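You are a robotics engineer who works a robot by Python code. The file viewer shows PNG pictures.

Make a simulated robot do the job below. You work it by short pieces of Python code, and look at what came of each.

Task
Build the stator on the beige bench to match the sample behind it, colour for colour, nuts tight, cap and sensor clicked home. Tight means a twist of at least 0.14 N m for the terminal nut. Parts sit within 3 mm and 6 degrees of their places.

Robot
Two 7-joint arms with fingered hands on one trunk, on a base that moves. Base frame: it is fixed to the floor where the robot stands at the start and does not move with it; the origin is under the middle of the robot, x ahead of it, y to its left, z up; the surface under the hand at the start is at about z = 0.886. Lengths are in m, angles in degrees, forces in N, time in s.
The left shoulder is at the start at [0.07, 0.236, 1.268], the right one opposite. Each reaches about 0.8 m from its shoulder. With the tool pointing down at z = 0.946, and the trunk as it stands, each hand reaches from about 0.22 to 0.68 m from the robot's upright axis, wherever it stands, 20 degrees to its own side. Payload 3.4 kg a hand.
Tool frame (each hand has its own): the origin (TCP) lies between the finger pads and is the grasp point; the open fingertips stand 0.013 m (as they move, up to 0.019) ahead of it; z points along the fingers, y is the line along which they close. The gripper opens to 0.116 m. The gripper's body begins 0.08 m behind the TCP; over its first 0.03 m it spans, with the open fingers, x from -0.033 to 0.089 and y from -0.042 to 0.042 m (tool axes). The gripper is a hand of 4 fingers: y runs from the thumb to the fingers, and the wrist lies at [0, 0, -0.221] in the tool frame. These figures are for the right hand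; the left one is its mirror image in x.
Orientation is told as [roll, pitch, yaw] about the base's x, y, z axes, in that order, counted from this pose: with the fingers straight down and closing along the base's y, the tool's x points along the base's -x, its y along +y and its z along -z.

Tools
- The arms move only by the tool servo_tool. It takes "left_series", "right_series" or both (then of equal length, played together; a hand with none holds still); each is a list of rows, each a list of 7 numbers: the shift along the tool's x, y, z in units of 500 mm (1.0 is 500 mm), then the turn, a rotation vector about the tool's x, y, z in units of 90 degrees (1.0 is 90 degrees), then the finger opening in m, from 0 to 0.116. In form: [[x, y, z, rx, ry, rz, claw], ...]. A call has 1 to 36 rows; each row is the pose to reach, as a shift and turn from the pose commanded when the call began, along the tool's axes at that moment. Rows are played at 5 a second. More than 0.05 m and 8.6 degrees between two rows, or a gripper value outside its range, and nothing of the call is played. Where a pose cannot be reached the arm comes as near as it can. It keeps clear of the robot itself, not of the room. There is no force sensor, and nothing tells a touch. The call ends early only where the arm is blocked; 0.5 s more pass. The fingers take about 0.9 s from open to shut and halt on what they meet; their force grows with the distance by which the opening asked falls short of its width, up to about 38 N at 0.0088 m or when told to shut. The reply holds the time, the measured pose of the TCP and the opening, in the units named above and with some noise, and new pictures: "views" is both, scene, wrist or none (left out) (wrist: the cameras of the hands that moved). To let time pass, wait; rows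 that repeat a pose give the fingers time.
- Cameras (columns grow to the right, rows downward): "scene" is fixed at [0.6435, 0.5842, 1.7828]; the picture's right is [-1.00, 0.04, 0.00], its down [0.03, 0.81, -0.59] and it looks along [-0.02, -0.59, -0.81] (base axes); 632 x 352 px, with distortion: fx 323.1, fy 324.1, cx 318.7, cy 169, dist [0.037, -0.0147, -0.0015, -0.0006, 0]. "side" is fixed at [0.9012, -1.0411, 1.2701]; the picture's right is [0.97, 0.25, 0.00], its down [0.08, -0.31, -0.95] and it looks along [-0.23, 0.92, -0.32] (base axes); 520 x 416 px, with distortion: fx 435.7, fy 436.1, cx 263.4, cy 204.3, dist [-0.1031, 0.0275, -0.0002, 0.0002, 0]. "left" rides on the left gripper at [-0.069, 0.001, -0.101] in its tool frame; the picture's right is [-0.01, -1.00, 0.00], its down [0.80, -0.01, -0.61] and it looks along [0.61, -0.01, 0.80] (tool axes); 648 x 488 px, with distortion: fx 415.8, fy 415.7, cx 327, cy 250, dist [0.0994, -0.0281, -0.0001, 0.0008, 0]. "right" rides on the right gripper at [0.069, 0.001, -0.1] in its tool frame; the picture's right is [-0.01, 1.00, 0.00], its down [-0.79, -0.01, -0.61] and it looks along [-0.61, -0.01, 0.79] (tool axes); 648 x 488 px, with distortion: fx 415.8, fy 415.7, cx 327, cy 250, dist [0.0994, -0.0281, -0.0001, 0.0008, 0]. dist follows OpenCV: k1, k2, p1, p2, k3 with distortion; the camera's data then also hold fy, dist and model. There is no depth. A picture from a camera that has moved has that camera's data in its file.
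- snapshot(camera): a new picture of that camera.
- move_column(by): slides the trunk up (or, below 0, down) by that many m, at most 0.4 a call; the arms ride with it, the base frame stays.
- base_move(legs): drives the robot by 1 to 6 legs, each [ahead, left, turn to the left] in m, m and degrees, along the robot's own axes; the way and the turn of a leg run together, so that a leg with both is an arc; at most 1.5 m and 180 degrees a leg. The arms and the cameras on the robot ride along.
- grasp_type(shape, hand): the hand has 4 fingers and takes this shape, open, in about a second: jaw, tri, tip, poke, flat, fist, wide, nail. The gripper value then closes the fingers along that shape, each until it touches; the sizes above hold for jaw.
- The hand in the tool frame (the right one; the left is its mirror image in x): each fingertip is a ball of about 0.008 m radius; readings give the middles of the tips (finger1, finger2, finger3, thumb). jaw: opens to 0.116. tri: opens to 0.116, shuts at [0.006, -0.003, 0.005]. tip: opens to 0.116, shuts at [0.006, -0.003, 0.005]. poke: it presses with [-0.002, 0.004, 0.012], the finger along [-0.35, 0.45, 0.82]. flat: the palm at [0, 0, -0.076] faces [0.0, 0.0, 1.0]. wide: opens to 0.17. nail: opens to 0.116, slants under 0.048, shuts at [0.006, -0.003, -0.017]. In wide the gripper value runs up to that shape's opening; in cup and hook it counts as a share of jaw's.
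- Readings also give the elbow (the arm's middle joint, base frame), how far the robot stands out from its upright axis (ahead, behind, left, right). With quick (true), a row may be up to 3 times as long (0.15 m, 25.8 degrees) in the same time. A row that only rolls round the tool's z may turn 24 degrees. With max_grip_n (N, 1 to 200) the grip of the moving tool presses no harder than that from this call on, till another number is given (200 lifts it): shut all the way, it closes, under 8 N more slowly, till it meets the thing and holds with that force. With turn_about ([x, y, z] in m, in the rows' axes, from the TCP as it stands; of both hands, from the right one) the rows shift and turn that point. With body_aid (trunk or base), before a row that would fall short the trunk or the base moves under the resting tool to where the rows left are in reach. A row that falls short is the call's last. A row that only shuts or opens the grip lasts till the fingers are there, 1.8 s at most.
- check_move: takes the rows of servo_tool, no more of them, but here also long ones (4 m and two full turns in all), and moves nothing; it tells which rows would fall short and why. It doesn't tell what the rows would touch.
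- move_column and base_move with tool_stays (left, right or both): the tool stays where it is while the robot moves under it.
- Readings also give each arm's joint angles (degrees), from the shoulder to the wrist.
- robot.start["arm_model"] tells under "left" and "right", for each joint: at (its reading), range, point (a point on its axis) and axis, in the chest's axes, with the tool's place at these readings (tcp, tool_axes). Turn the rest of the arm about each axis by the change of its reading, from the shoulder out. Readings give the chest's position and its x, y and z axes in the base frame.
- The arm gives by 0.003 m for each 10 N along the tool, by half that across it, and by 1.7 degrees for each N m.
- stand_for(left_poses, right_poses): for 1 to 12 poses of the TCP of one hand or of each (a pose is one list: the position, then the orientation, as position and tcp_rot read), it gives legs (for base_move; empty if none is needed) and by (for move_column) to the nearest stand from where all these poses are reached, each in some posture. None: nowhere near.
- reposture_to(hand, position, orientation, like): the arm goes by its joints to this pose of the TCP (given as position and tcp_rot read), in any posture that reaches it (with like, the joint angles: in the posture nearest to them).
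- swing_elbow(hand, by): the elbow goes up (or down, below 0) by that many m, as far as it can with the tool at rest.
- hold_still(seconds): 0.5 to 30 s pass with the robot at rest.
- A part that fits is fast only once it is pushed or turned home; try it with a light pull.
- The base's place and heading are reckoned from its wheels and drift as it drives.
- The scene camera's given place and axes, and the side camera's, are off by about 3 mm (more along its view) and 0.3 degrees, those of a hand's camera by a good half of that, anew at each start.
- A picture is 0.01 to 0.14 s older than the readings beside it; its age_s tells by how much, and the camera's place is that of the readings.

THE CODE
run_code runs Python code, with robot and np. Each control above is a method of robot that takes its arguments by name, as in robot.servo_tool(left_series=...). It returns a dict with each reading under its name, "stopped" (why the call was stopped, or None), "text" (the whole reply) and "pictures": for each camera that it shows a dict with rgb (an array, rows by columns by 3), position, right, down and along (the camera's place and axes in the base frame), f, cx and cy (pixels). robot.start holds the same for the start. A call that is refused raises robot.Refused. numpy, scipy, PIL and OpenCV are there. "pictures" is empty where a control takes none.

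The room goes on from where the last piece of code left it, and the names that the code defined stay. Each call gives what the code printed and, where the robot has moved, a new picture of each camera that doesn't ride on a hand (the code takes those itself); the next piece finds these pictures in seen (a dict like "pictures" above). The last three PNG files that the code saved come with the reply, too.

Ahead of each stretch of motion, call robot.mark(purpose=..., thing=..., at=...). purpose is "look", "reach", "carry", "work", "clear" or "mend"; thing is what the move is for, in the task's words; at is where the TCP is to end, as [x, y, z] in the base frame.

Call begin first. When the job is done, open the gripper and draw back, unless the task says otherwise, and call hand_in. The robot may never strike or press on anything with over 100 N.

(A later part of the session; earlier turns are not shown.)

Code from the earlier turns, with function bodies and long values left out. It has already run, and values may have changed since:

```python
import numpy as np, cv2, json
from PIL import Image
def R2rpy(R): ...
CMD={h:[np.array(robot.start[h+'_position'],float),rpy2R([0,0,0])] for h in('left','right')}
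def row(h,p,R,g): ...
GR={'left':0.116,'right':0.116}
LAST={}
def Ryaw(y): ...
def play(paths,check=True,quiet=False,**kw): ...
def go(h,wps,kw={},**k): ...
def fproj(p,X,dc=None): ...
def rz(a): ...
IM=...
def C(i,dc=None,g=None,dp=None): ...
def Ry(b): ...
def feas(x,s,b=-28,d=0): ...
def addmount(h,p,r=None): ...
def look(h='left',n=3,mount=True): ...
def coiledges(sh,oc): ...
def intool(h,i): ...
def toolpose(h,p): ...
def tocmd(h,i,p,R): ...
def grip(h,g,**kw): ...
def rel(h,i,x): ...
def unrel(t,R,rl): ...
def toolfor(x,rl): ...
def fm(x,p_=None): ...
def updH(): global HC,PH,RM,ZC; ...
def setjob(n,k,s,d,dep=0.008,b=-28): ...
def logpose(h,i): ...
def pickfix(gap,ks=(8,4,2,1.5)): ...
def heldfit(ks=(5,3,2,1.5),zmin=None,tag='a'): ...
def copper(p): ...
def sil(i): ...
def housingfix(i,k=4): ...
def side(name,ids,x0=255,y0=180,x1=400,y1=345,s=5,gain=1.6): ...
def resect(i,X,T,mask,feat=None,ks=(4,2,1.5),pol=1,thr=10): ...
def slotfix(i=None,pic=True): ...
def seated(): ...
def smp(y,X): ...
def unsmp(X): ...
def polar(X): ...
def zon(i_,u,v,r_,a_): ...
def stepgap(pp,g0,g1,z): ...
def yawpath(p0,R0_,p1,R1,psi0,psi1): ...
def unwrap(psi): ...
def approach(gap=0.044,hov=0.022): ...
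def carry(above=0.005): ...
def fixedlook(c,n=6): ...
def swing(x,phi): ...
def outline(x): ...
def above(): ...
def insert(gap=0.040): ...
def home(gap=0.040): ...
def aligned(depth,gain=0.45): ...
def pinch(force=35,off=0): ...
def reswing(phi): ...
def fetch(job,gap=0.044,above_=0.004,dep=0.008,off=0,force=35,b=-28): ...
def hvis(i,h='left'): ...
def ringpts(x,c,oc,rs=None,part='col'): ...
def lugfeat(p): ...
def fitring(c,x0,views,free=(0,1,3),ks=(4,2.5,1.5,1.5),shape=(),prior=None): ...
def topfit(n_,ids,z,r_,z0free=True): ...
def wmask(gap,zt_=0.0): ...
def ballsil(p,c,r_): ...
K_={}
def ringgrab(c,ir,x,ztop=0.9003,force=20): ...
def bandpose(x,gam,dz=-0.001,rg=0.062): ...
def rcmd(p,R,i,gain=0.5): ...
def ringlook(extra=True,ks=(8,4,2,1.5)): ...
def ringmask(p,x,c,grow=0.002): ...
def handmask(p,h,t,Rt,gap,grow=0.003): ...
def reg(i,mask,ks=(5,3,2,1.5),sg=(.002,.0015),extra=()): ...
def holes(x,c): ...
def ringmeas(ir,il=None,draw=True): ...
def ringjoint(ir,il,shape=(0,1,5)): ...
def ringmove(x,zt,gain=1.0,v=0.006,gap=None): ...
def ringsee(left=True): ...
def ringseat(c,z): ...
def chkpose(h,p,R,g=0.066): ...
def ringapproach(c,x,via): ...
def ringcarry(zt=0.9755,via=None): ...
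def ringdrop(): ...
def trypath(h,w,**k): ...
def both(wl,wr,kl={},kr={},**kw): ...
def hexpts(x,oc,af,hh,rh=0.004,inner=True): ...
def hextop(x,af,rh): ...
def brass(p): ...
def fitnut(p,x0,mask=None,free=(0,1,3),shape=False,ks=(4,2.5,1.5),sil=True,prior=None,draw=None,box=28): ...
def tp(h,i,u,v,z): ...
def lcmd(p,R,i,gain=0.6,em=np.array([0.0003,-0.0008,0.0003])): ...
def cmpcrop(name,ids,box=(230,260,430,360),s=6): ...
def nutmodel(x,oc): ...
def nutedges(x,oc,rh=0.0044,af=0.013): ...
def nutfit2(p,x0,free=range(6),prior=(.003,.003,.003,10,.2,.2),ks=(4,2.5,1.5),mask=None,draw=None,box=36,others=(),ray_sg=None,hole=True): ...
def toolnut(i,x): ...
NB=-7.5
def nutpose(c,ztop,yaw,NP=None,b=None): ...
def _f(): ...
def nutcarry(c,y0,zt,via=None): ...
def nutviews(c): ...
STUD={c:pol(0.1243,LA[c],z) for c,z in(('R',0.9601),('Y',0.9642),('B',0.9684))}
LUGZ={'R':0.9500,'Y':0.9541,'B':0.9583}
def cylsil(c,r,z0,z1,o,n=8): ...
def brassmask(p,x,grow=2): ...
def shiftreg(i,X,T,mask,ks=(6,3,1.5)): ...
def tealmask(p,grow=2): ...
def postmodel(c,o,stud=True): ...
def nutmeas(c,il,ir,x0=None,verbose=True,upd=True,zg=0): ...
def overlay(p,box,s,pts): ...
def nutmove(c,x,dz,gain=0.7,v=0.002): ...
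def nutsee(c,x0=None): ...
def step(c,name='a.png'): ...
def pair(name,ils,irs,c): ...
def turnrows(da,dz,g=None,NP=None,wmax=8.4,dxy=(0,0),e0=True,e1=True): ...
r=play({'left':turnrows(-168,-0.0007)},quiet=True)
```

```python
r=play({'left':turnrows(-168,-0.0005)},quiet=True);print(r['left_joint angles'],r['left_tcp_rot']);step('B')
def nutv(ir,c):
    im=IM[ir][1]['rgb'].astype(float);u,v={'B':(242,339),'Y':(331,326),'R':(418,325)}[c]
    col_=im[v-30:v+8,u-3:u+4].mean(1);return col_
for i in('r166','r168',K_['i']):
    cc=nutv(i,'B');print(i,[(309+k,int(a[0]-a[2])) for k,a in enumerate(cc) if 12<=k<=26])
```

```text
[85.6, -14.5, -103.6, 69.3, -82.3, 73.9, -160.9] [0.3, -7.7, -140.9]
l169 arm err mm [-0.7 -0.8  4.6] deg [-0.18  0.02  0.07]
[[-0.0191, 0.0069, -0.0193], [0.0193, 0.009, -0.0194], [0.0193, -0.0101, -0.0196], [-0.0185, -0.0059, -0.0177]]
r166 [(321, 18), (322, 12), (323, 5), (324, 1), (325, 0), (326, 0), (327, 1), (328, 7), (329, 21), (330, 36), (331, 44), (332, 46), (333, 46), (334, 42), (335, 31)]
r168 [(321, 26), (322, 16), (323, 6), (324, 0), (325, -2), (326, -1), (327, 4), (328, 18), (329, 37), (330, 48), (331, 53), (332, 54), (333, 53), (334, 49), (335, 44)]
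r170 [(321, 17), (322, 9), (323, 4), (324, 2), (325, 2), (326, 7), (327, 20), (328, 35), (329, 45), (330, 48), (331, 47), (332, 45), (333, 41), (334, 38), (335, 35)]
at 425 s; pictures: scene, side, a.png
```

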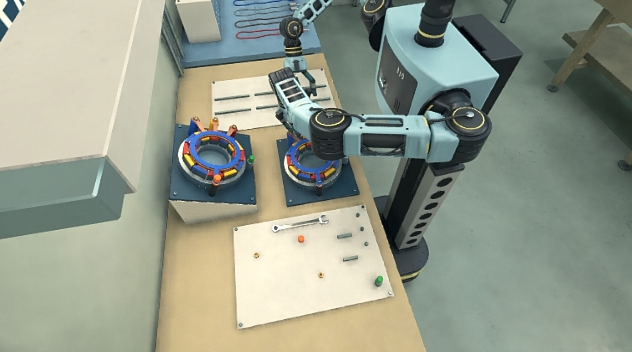

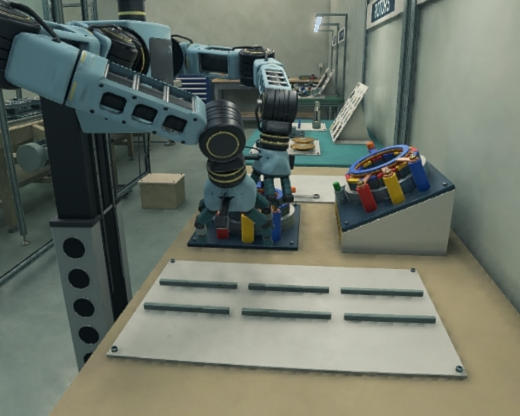

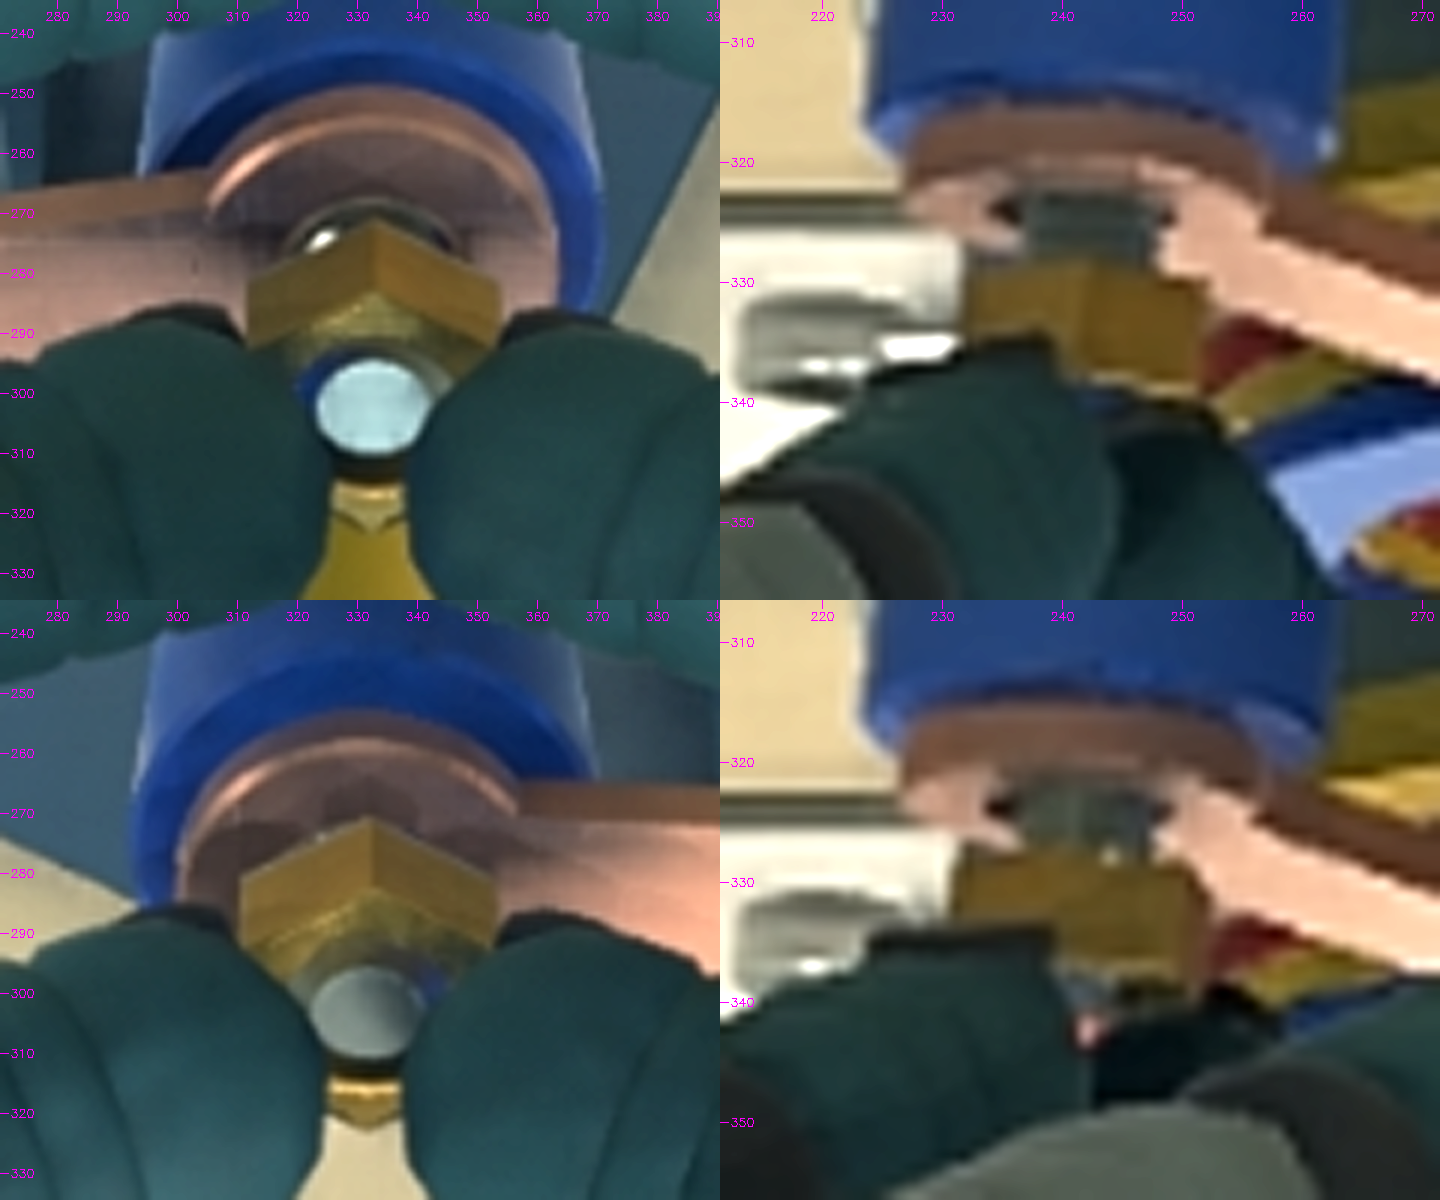

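```python
PIN=np.array([0.0193,-0.0012,-0.0175])
def rowsU(h,pp):
    """rows with the turn unwrapped, so that one call may turn by over 180 degrees"""
    out=[];prev=np.zeros(3)
    for p,Rk,g in pp:
        r=row(h,p,Rk,g);v=np.array(r[3:6]);a=np.linalg.norm(v)
        if a>1e-6:
            alt=v*(a-4)/a
            if np.linalg.norm(alt-prev)<np.linalg.norm(v-prev): v=alt
        prev=v;out.append(list(r[:3])+list(v)+[g])
    return out
def playU(pp,h='left',check=True,**kw):
    rows=rowsU(h,pp)
    if check:
        c=robot.check_move(**{h+'_series':rows})
        if 'every row is in reach' not in c['text']: print('CHECK',c['text']);raise RuntimeError('not in reach')
    r=robot.servo_tool(views='none',**{h+'_series':rows},**kw);CMD[h]=[pp[-1][0].copy(),pp[-1][1].copy()];GR[h]=pp[-1][2];LAST.update(r)
    if r['stopped']: print(r['text'])
    return r
def about(c,yaw,g,b=None,P=None):
    Rk=Ryaw(yaw)@Ry(NB if b is None else b);return (np.array(c)-Rk@(PIN if P is None else P),Rk,g)
def ramp(n_,e=1.5):
    w=np.minimum(1,np.minimum(np.arange(n_)+0.5+0.25,n_-np.arange(n_)-0.5+0.25)/e);return np.cumsum(w)/w.sum()
def _f():
    t,Rt=toolpose('left',IM[K_['il']][1]);print('ball centre over lug',((t+Rt@PIN)[2]-LUGZ['B']).round(4),'cmd',(CMD['left'][0]+CMD['left'][1]@PIN-[*STUD['B'][:2],LUGZ['B']]).round(4),R2rpy(CMD['left'][1]))
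    c=CMD['left'][0]+CMD['left'][1]@PIN
    pp=[about(c,-145.5,0),about(c,-150,0),about(c,-150,0.022)]+[about(c+[0,0,-0.003*s],-150+345*s,0.022) for s in ramp(22)]
    print(robot.check_move(left_series=rowsU('left',pp))['text'])
_f()
```

```text
ball centre over lug 0.016 cmd [0.0005 0.0009 0.0115] [   0.    -7.5 -141. ]
every row is in reach
left fingertips at the last pose, as now bent (base frame): [[0.674, -0.195, 0.975], [0.711, -0.189, 0.97], [0.706, -0.17, 0.97], [0.671, -0.184, 0.974]]
at 425 s; pictures: scene, side
```

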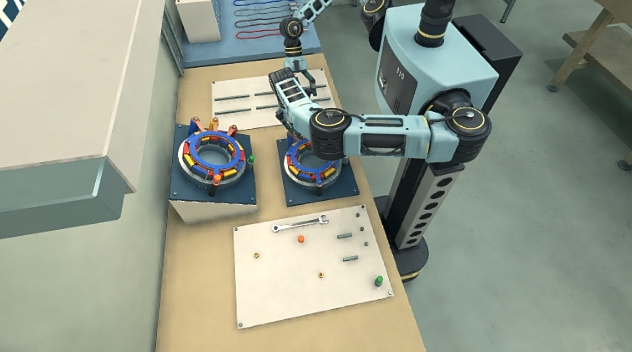

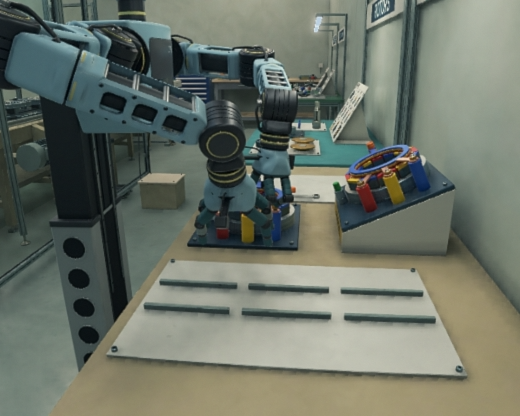

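```python
def ballh(c):
    t,Rt=toolpose('left',IM[K_['il']][1]);b=t+Rt@PIN;return ((b-[*STUD[c][:2],LUGZ[c]])*1000).round(1)
def nutedge(c,ir=None):
    cc=nutv(ir or K_['i'],c);u,v={'B':(242,339),'Y':(331,326),'R':(418,325)}[c];f=cc[:,0]-cc[:,2];return [(v-30+k,int(f[k])) for k in range(8,26)]
def _f():
    c=CMD['left'][0]+CMD['left'][1]@PIN;K_['ax']=c.copy()
    play({'left':[about(c,-145.5,0),about(c,-150,0),about(c,-150,0.022)]},quiet=True)
    s=ramp(22);pp=[about(c+[0,0,-0.003*np.clip((a-0.75)/0.25,0,1)],-150+345*a,0.022) for a in s]
    r=playU(pp,quick=True);print(r['left_joint angles'],r['left_tcp_rot'],r['clock'])
    step('B');print(ballh('B'),nutedge('B'))
_f()
```

```text
[96.7, -19.4, -116.5, 68.2, -64.2, 66.9, 171.7] [0.0, -7.5, -165.1] 430.8
l171 arm err mm [-2.4 -2.4  0.9] deg [-0.02 -0.03  0.02]
[[-0.019, 0.0185, -0.0167], [0.0193, 0.0187, -0.0171], [0.0189, -0.018, -0.0162], [-0.0179, -0.0185, -0.0174]]
[-1.9 -1.5  9.4] [(317, 2), (318, -1), (319, -4), (320, -3), (321, -1), (322, -2), (323, -7), (324, -11), (325, -13), (326, -14), (327, -14), (328, -14), (329, -14), (330, -14), (331, -14), (332, -13), (333, -14), (334, -14)]
at 431 s; pictures: scene, side, a.png
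```

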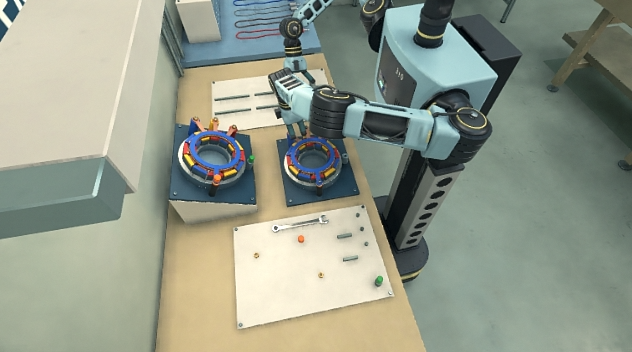

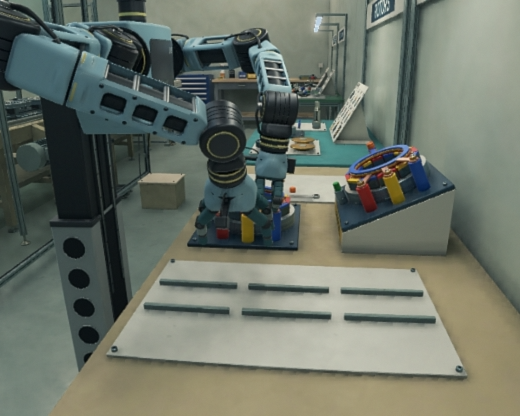

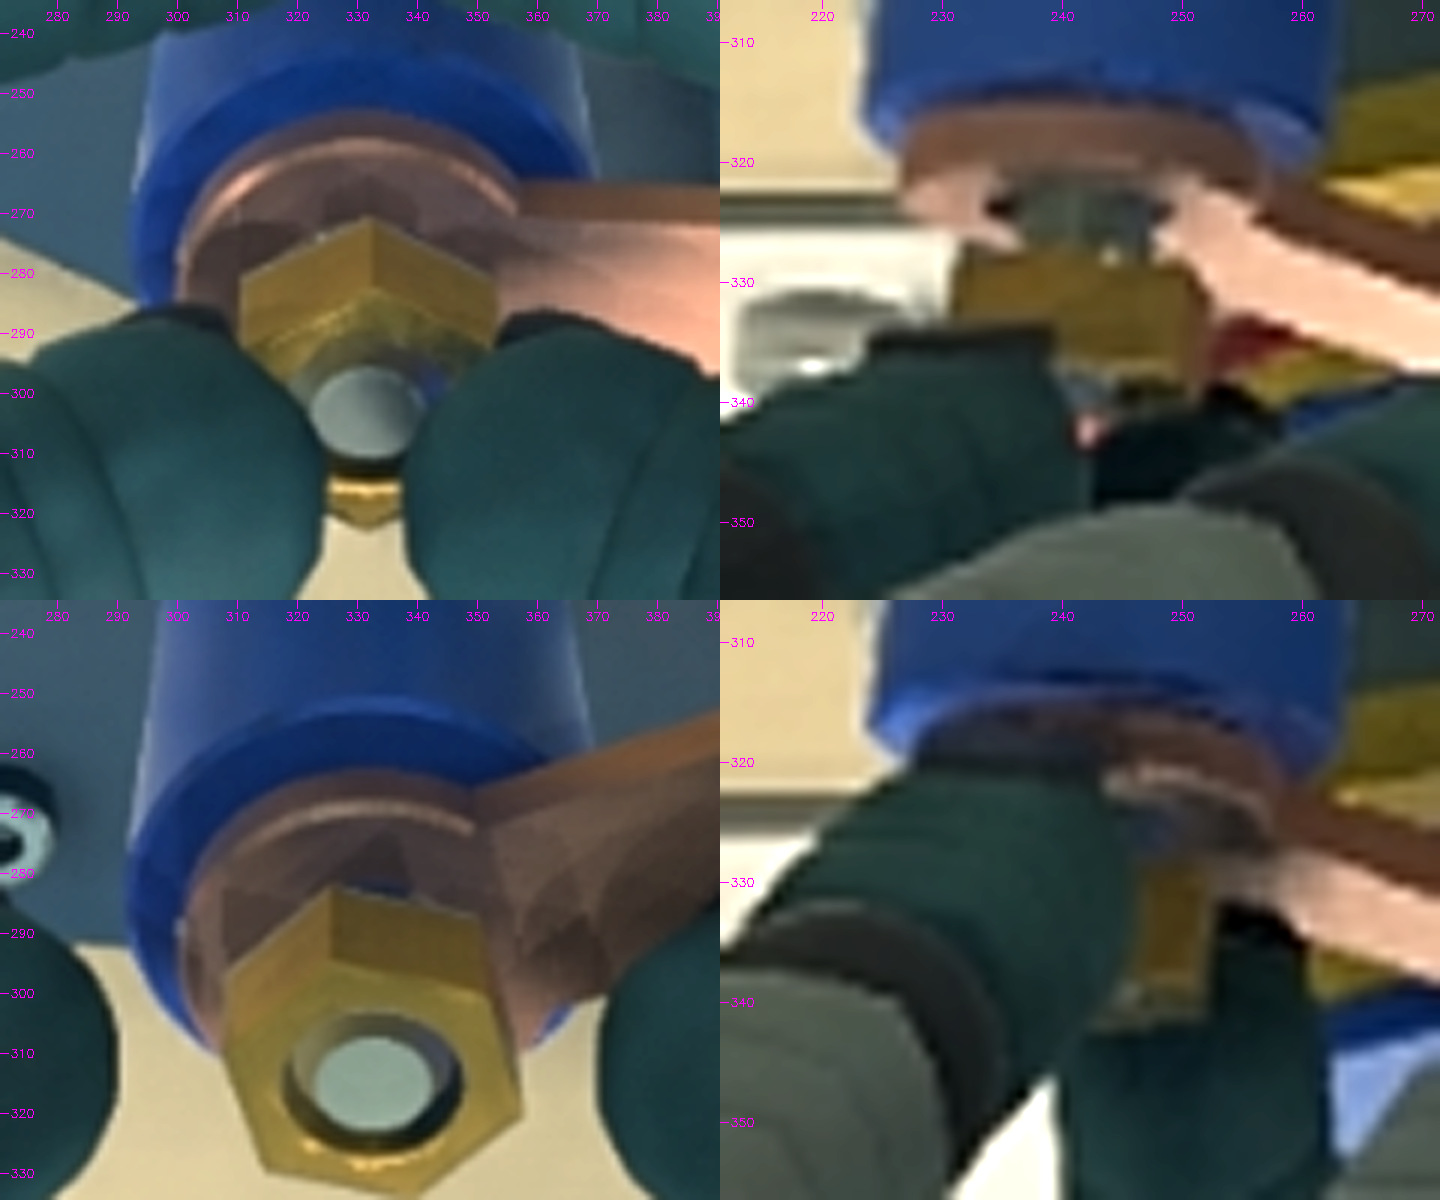

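```python
def stroke(c3,y0,y1,n_=34,dz=0,force=6):
    play({'left':[about(c3,y0,0.0)]},check=False,quiet=True,max_grip_n=force);print('tips',LAST['left_fingertips'])
    K_['mid']=look('left',2)
    r=playU([about(c3+[0,0,dz*a],y0+(y1-y0)*a,0.0) for a in ramp(n_)],quick=True);print(r['left_joint angles'],r['left_tcp_rot'],r['clock'])
def _f():
    c=CMD['left'][0]+CMD['left'][1]@PIN+Ryaw(195)@[0.0005,-0.0005,-0.0012];K_['ax']=c.copy()
    stroke(c,195,-150);K_['il']=K_['mid'];step('B');print(ballh('B'),nutedge('B'))
_f()
```

```text
tips [[-0.0184, 0.0114, -0.0171], [0.0187, 0.0128, -0.016], [0.0196, -0.0139, -0.0157], [-0.019, -0.0093, -0.0171]]
[85.6, -14.8, -103.7, 68.8, -82.1, 75.2, -170.1] [0.1, -7.4, -150.1] 438.8
l174 arm err mm [-0.3 -0.3  3. ] deg [-0.07 -0.16  0.05]
[[-0.019, 0.007, -0.0174], [0.0192, 0.0094, -0.0191], [0.0188, -0.011, -0.0208], [-0.0189, -0.0059, -0.0187]]
[ 0.5  1.2 12.7] [(317, 25), (318, 27), (319, 26), (320, 22), (321, 16), (322, 9), (323, 3), (324, 2), (325, 11), (326, 27), (327, 41), (328, 48), (329, 51), (330, 49), (331, 44), (332, 36), (333, 31), (334, 30)]
at 439 s; pictures: scene, side, a.png
```

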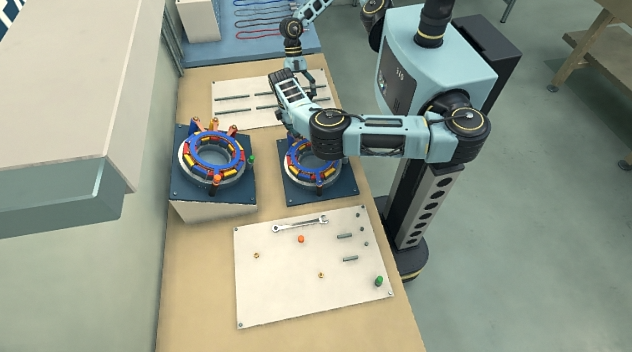

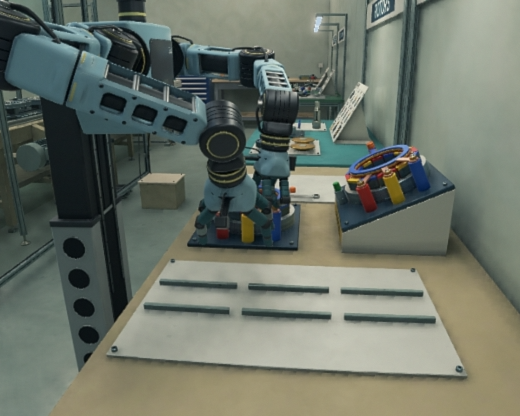

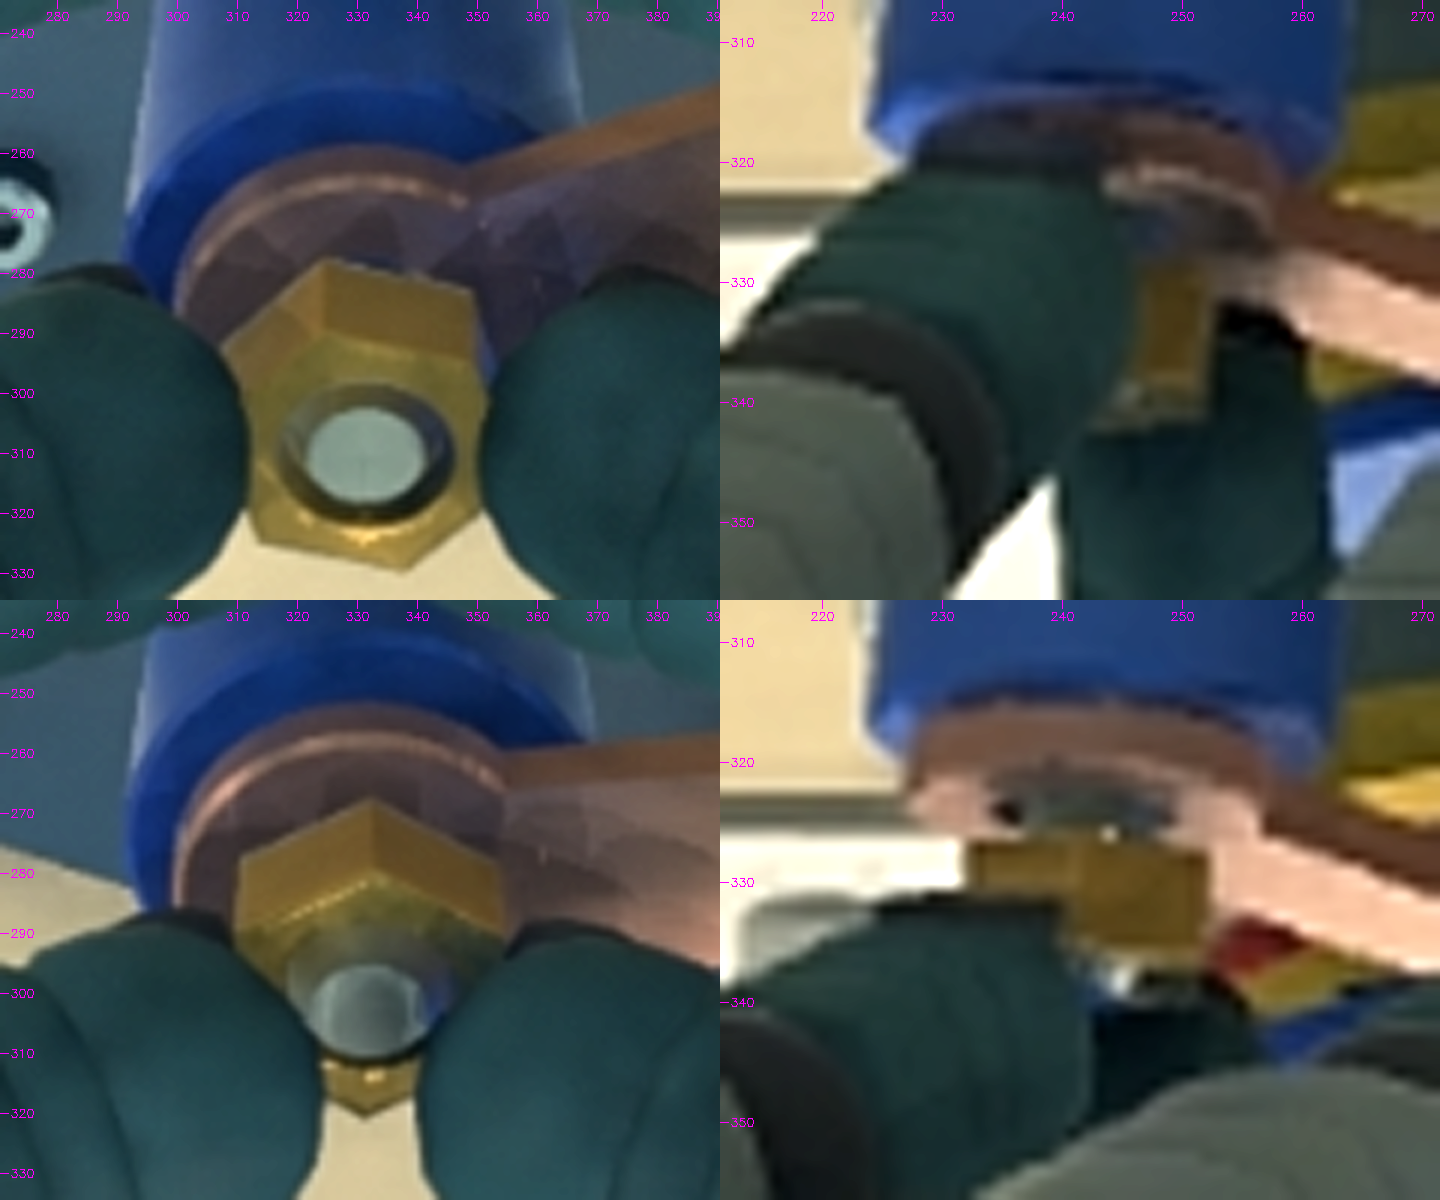

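```python
def _f():
    c=K_['ax']
    for y1 in(-155,-160,-165,-170):
        pp=[about(c,y,0) for y in np.linspace(-150,y1,4)[1:]];print(y1,robot.check_move(left_series=rowsU('left',pp))['text'].split('\n')[0][:200])
    for y1 in(200,205,210):
        pp=[about(c,-150+(y1+150)*a,0.022) for a in ramp(22)];print(y1,robot.check_move(left_series=rowsU('left',pp))['text'].split('\n')[0][:200])
    print(LAST['text'])
_f()
```

```text
-155 every row is in reach
-160 left hand would fall short: row 2, 3 (row 2: joint 7 at its end (1 is at the shoulder); short by 0.001 m and 4.0 degrees; another posture of the arm reaches the last pose; with body_aid the robot look
-165 left hand would fall short: row 2, 3 (row 2: joint 7 at its end (1 is at the shoulder); short by 0.003 m and 8.0 degrees; another posture of the arm reaches the last pose; with body_aid the robot look
-170 left hand would fall short: row 1, 2, 3 (row 1: joint 7 at its end (1 is at the shoulder); short by 0.001 m and 4.0 degrees; another posture of the arm reaches the last pose; with body_aid the robot l
200 every row is in reach
205 left hand would fall short: row 22 (row 22: the arm would meet the robot's body; short by 0.002 m and 5.0 degrees; another posture of the arm reaches the last pose; with body_aid the robot looks for a
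210 every row is in reach
clock: 438.8
left_position: [0.6932, -0.1897, 0.9563]
left_tcp_rot: [0.1, -7.4, -150.1]
left_finger_gap: 0.0015
left_shape: nail
left_fingertips: [[-0.019, 0.007, -0.0174], [0.0192, 0.0094, -0.0191], [0.0188, -0.011, -0.0208], [-0.0189, -0.0059, -0.0187]]
left_joint angles: [85.6, -14.8, -103.7, 68.8, -82.1, 75.2, -170.1]
left_elbow: [0.5931, 0.0994, 1.2474]
right_position: [0.6788, -0.3542, 0.9758]
right_tcp_rot: [-0.5, -27.6, 99.1]
right_finger_gap: 0.1008
right_shape: wide
right_fingertips: [[0.0193, 0.058, 0.0055], [-0.0194, 0.0579, 0.0054], [-0.0193, -0.0575, 0.0049], [0.0187, -0.058, 0.0044]]
right_joint angles: [61.1, 104.4, -85.2, 126.1, -69.3, 57.0, 13.1]
right_elbow: [0.4485, -0.5971, 1.2917]
left joints allow a turn about the tool's z of: [0.0, -320.0]
trunk travel left (down, up): [-0.779, 0.161]
robot x, y, heading: [0.3044, -0.1067, 12.3]
stands out: [0.431, 0.263, 0.298, 0.571]
chest position: [0.3088, -0.1093, 1.2725]
chest axes: [[0.977, 0.213, -0.0015], [-0.213, 0.977, 0.0019], [0.0019, -0.0015, 1.0]]
at 439 s; pictures: scene, side
```

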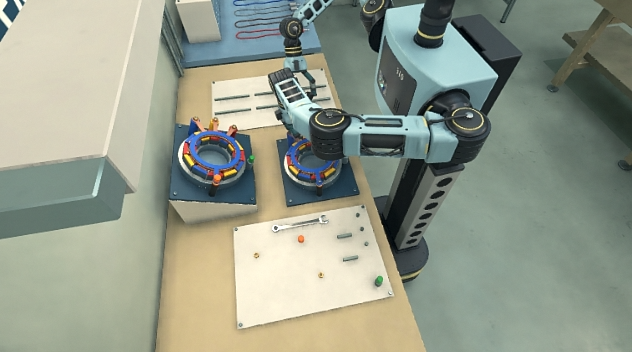

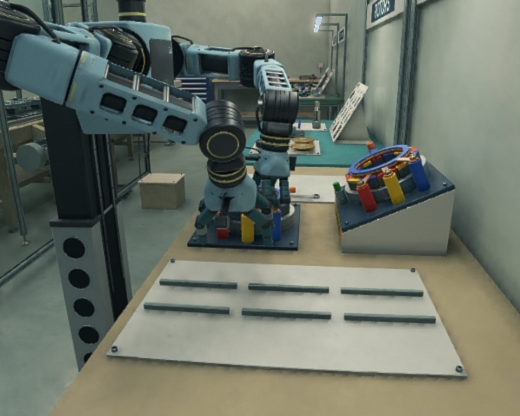

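```python
def rewind(c3,y0,y1,g=0.022,lift=0.002,n_=None):
    c0=CMD['left'][0]+CMD['left'][1]@PIN;n_=n_ or int(np.ceil(abs(y1-y0)/17))+1
    play({'left':[about(c0,y0,g)]},check=False,quiet=True)
    pp=[about(c0+(c3-c0)*np.clip((a-0.5)/0.5,0,1)+[0,0,lift*min(1,a*5,(1-a)*6)],y0+(y1-y0)*a,g) for a in ramp(n_)]
    return playU(pp,quick=True)
def _f():
    c=K_['ax'].copy();c[2]=LUGZ['B']+0.011
    rewind(c,-150,150);il=look('left',3);K_['il']=il;K_['i']=look('right',3);print(ballh('B'))
    stroke(c,150,-150,30,dz=-0.001);step('B');print(ballh('B'),nutedge('B'))
_f()
```

```text
[-1.6  1.4 12.4]
tips [[-0.0194, 0.0068, -0.018], [0.0186, 0.0105, -0.0184], [0.0186, -0.0097, -0.0202], [-0.0194, -0.0067, -0.0183]]
[85.2, -14.8, -103.8, 69.0, -82.6, 75.1, -169.5] [0.1, -7.2, -149.8] 452.4
l179 arm err mm [-2.2 -0.9  2.5] deg [ 0.04 -0.32  0.26]
[[-0.0185, 0.006, -0.0197], [0.0186, 0.0105, -0.0184], [0.0191, -0.0103, -0.019], [-0.0194, -0.0067, -0.0183]]
[-1.5  0.7 12.6] [(317, 27), (318, 27), (319, 25), (320, 22), (321, 16), (322, 11), (323, 12), (324, 21), (325, 33), (326, 40), (327, 41), (328, 37), (329, 29), (330, 20), (331, 15), (332, 13), (333, 12), (334, 6)]
at 452 s; pictures: scene, side, a.png
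```

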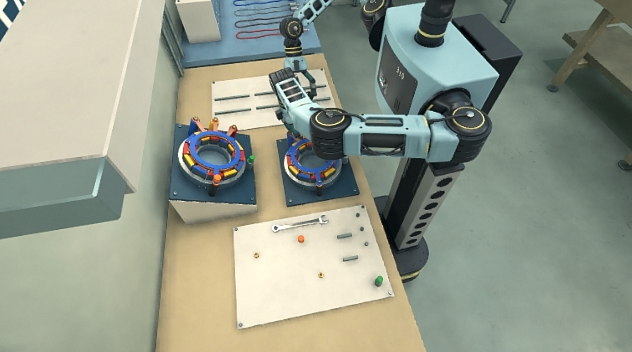

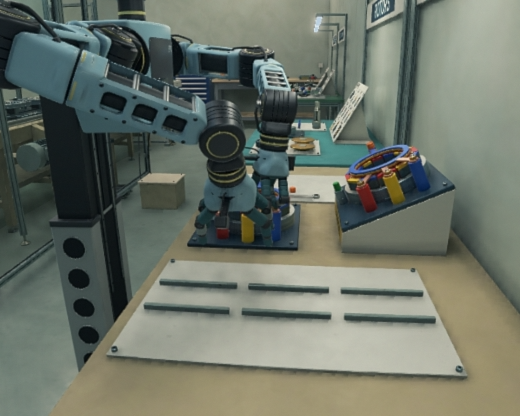

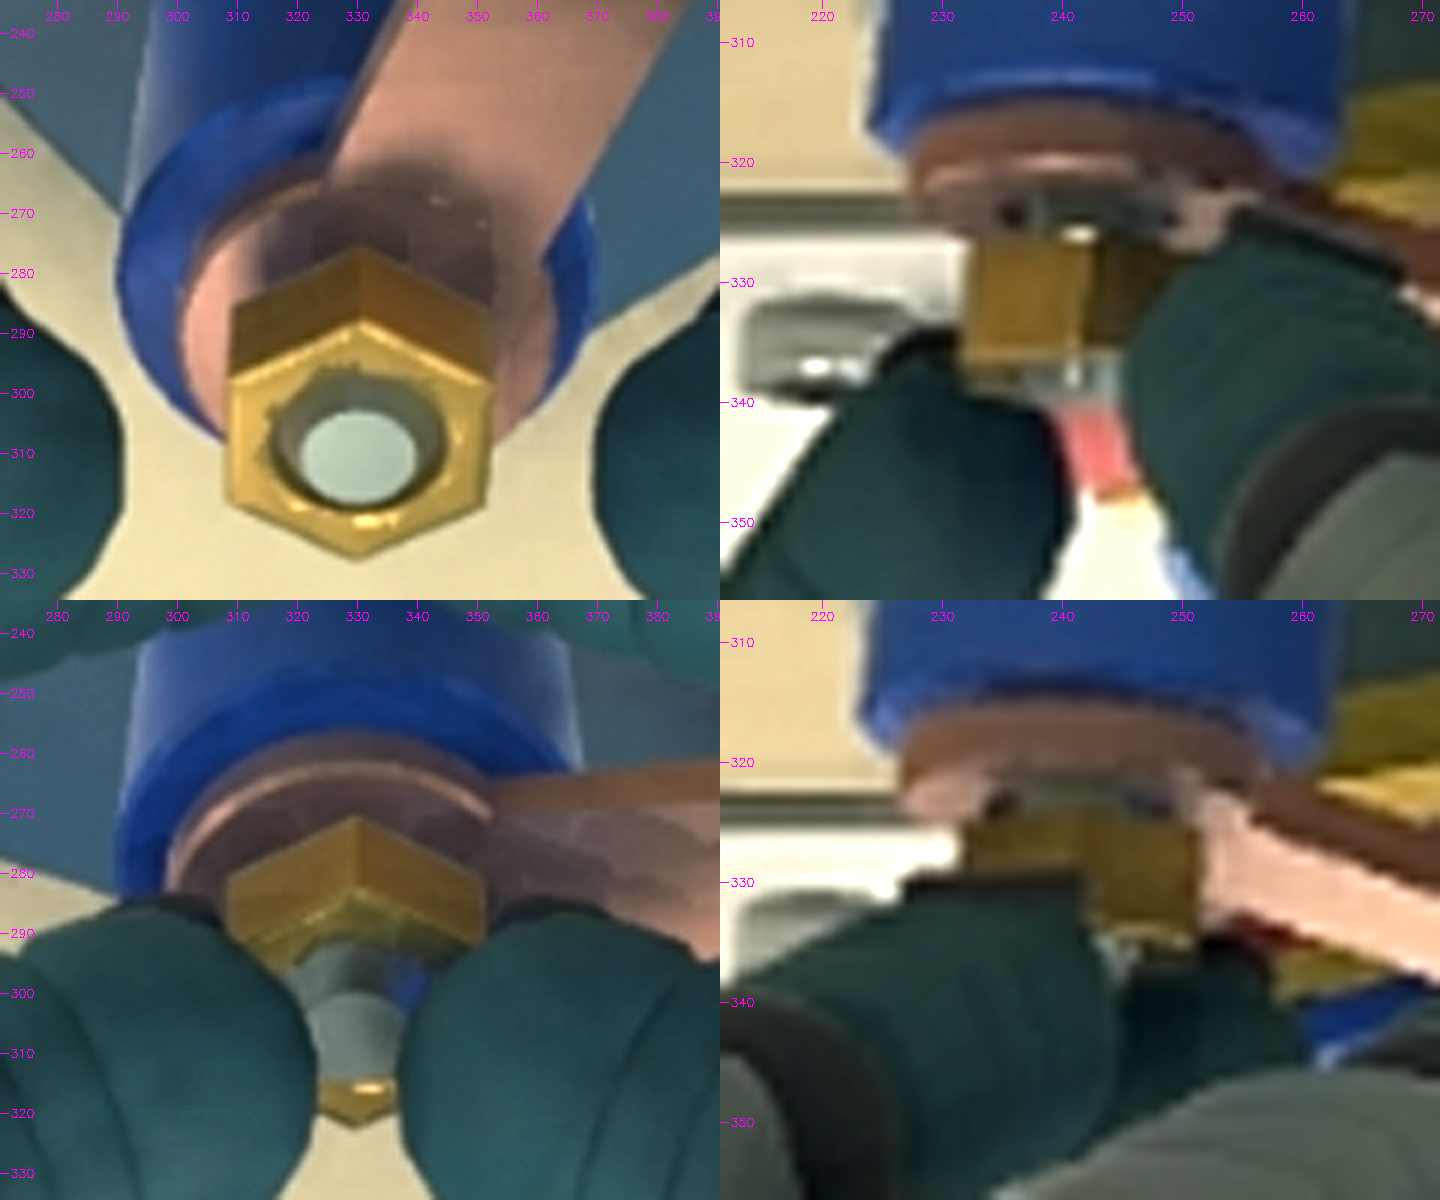

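```python
def _f():
    c=K_['ax'].copy();c[2]=LUGZ['B']+0.0102;c[0]+=0.0004
    rewind(c,-150,150);il=look('left',3);K_['il']=il;K_['i']=look('right',3);print(ballh('B'))
    stroke(c,150,-150,30,dz=-0.001);step('B');print(ballh('B'),nutedge('B'));K_['ax']=c
_f()
```

```text
[-0.7  0.9 11.4]
tips [[-0.0183, 0.0075, -0.0173], [0.0186, 0.0089, -0.0181], [0.0183, -0.0097, -0.0182], [-0.0191, -0.0058, -0.0184]]
[85.8, -14.8, -103.5, 68.9, -81.7, 75.4, -170.0] [0.0, -7.7, -150.0] 466.3
l184 arm err mm [-2.4 -1.   3. ] deg [-0.15  0.1   0.01]
[[-0.0183, 0.0075, -0.0173], [0.0186, 0.0089, -0.0181], [0.0183, -0.0097, -0.0182], [-0.0191, -0.0058, -0.0184]]
[-1.1  0.6 12.2] [(317, 25), (318, 25), (319, 21), (320, 15), (321, 12), (322, 17), (323, 28), (324, 36), (325, 38), (326, 37), (327, 31), (328, 22), (329, 13), (330, 9), (331, 8), (332, 5), (333, -1), (334, -7)]
at 466 s; pictures: scene, side, a.png
```

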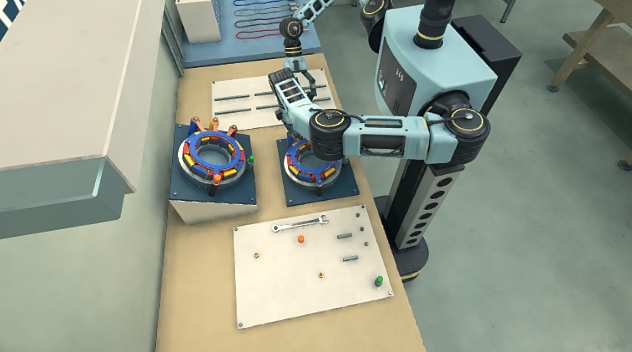

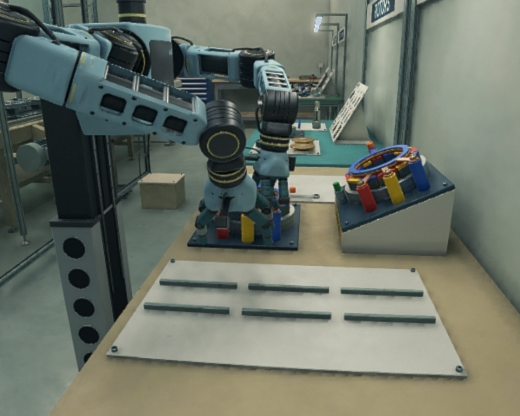

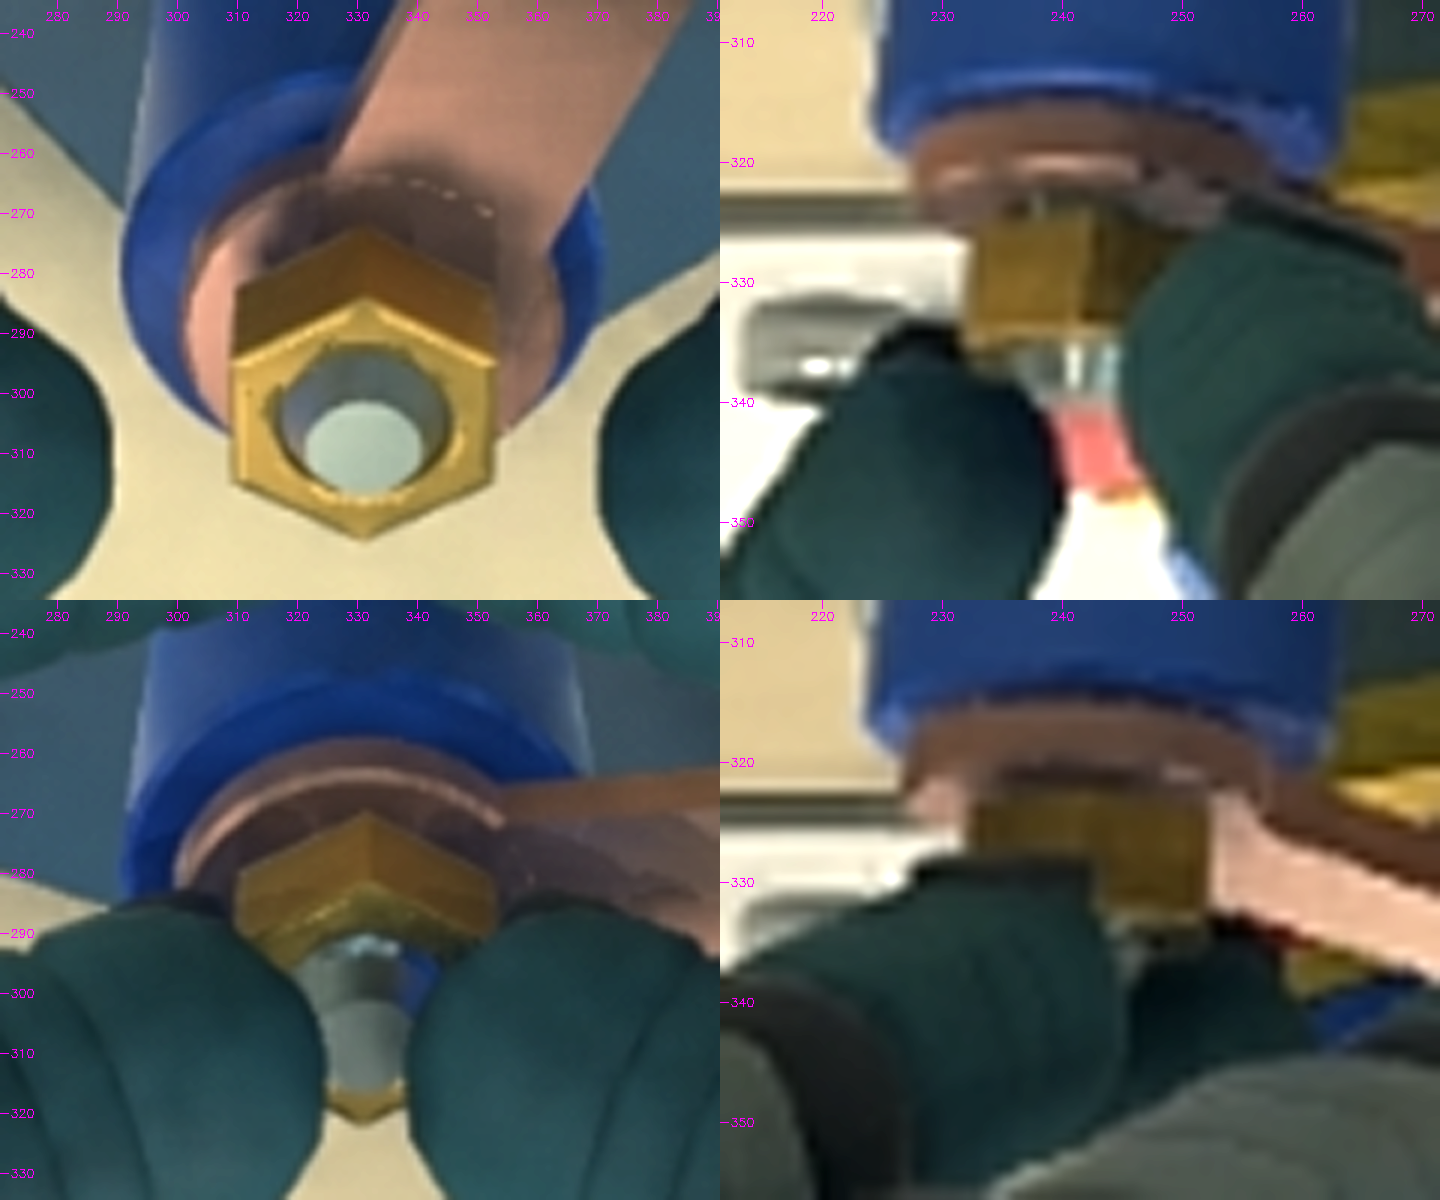

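```python
def _f():
    c=K_['ax'].copy();c[2]=LUGZ['B']+0.0092;c[0]+=0.0003
    rewind(c,-150,150);il=look('left',3);K_['il']=il;K_['i']=look('right',3);print(ballh('B'))
    stroke(c,150,0,17,dz=-0.0005,force=15);K_['il']=K_['mid'];step('B');print(ballh('B'),nutedge('B'));K_['ax']=c+[0,0,-0.0005]
_f()
```

```text
[ 1.4 -0.  12.5]
tips [[-0.0192, 0.0066, -0.018], [0.0184, 0.0096, -0.0188], [0.0183, -0.0096, -0.0184], [-0.0191, -0.0066, -0.0174]]
[92.0, -15.5, -110.0, 73.2, -89.4, 68.6, -12.8] [-0.5, -7.3, -0.1] 477.2
l189 arm err mm [-2.8 -2.5  3. ] deg [-0.49  0.2  -0.13]
[[-0.0195, 0.006, -0.0189], [0.0184, 0.0096, -0.0188], [0.0187, -0.0097, -0.0183], [-0.019, -0.0052, -0.0184]]
[-1.2 -0.8 11.8] [(317, 21), (318, 24), (319, 22), (320, 21), (321, 21), (322, 23), (323, 25), (324, 26), (325, 23), (326, 18), (327, 8), (328, 0), (329, -6), (330, -10), (331, -12), (332, -12), (333, -12), (334, -12)]
at 477 s; pictures: scene, side, a.png
```

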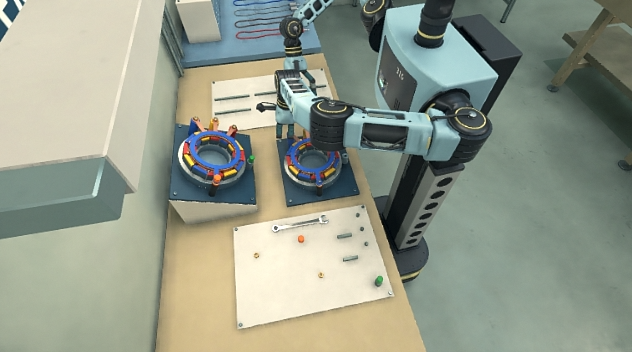

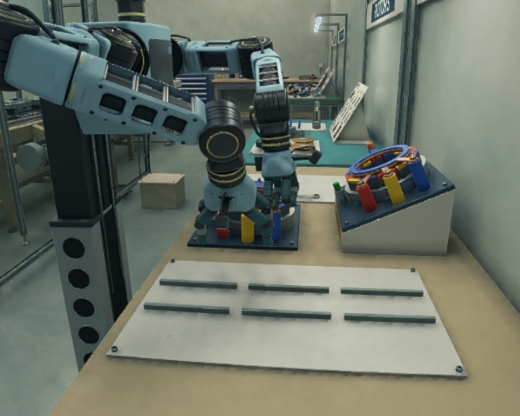

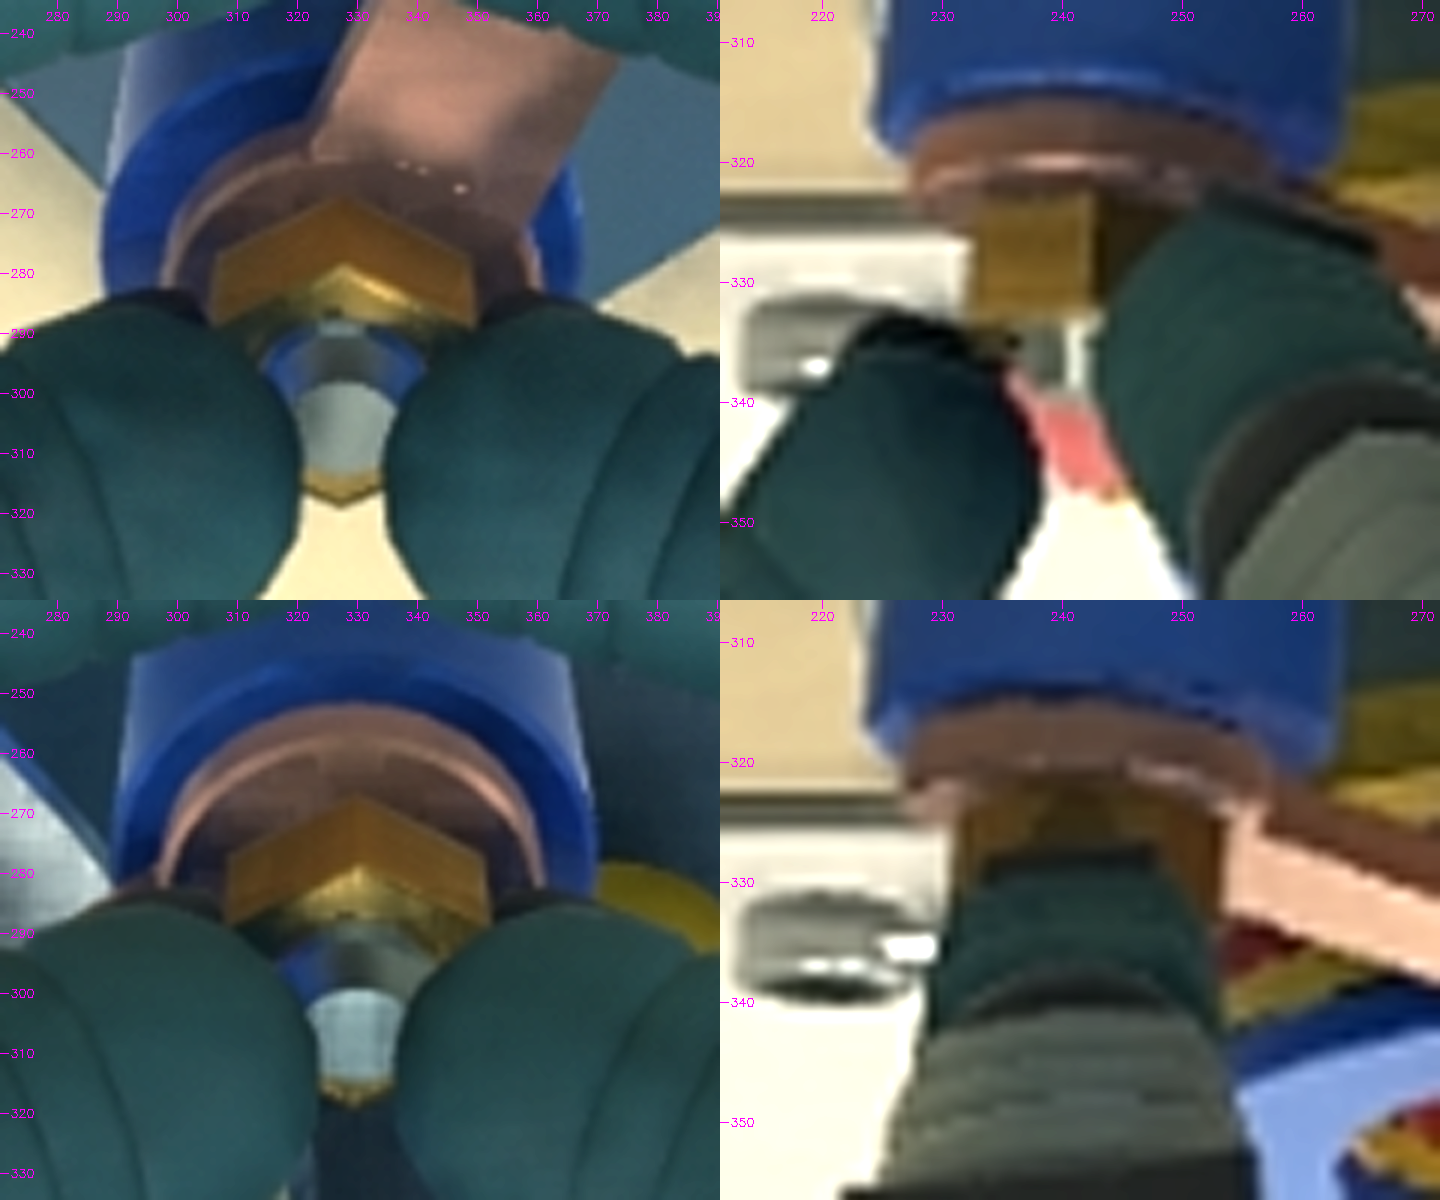

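```python
def nutlag(il=None):
    """nut's turn relative to the hand, from the near corner (deg, + = nut lags a clockwise turn)"""
    il=il or K_['il'];t,Rt=toolpose('left',IM[il][1]);best=None
    for d0 in(0,15,30,45):
        x0=np.array([*(t+Rt@K_['NP']),R2rpy(Rt)[2]+d0,0,0]);x,q=nutfit2(C(il),x0,free=(0,1,2,3),prior=(.002,.002,.001,15,1,1),ks=(5,3,1.5),hole=False)
        if best is None or q[1]>best[1][1]: best=(x,q)
    x,q=best;return round((x[3]-R2rpy(Rt)[2]+30)%60-30,1),round(x[3]%60,1),q
def turn(y0,y1,c3=None,w=8.4,**kw):
    c3=K_['ax'] if c3 is None else c3;n_=int(np.ceil(abs(y1-y0)/w))+1
    return playU([about(c3,y0+(y1-y0)*a,0.0) for a in ramp(n_)],**kw)
print(nutlag())
turn(0,-70,max_grip_n=200);step('B');print(ballh('B'),nutlag())
```

```text
(np.float64(1.3), np.float64(1.3), (17, 17, 0.18))
l191 arm err mm [-3.3 -0.3  4. ] deg [0.1  0.15 0.6 ]
[[-0.0185, 0.0047, -0.0205], [0.0191, 0.0082, -0.0179], [0.0187, -0.0097, -0.0183], [-0.019, -0.0032, -0.0204]]
[-1.9  1.1 12.8] (np.float64(0.4), np.float64(51.0), (20, 20, 0.07))
at 480 s; pictures: scene, side, a.png
```

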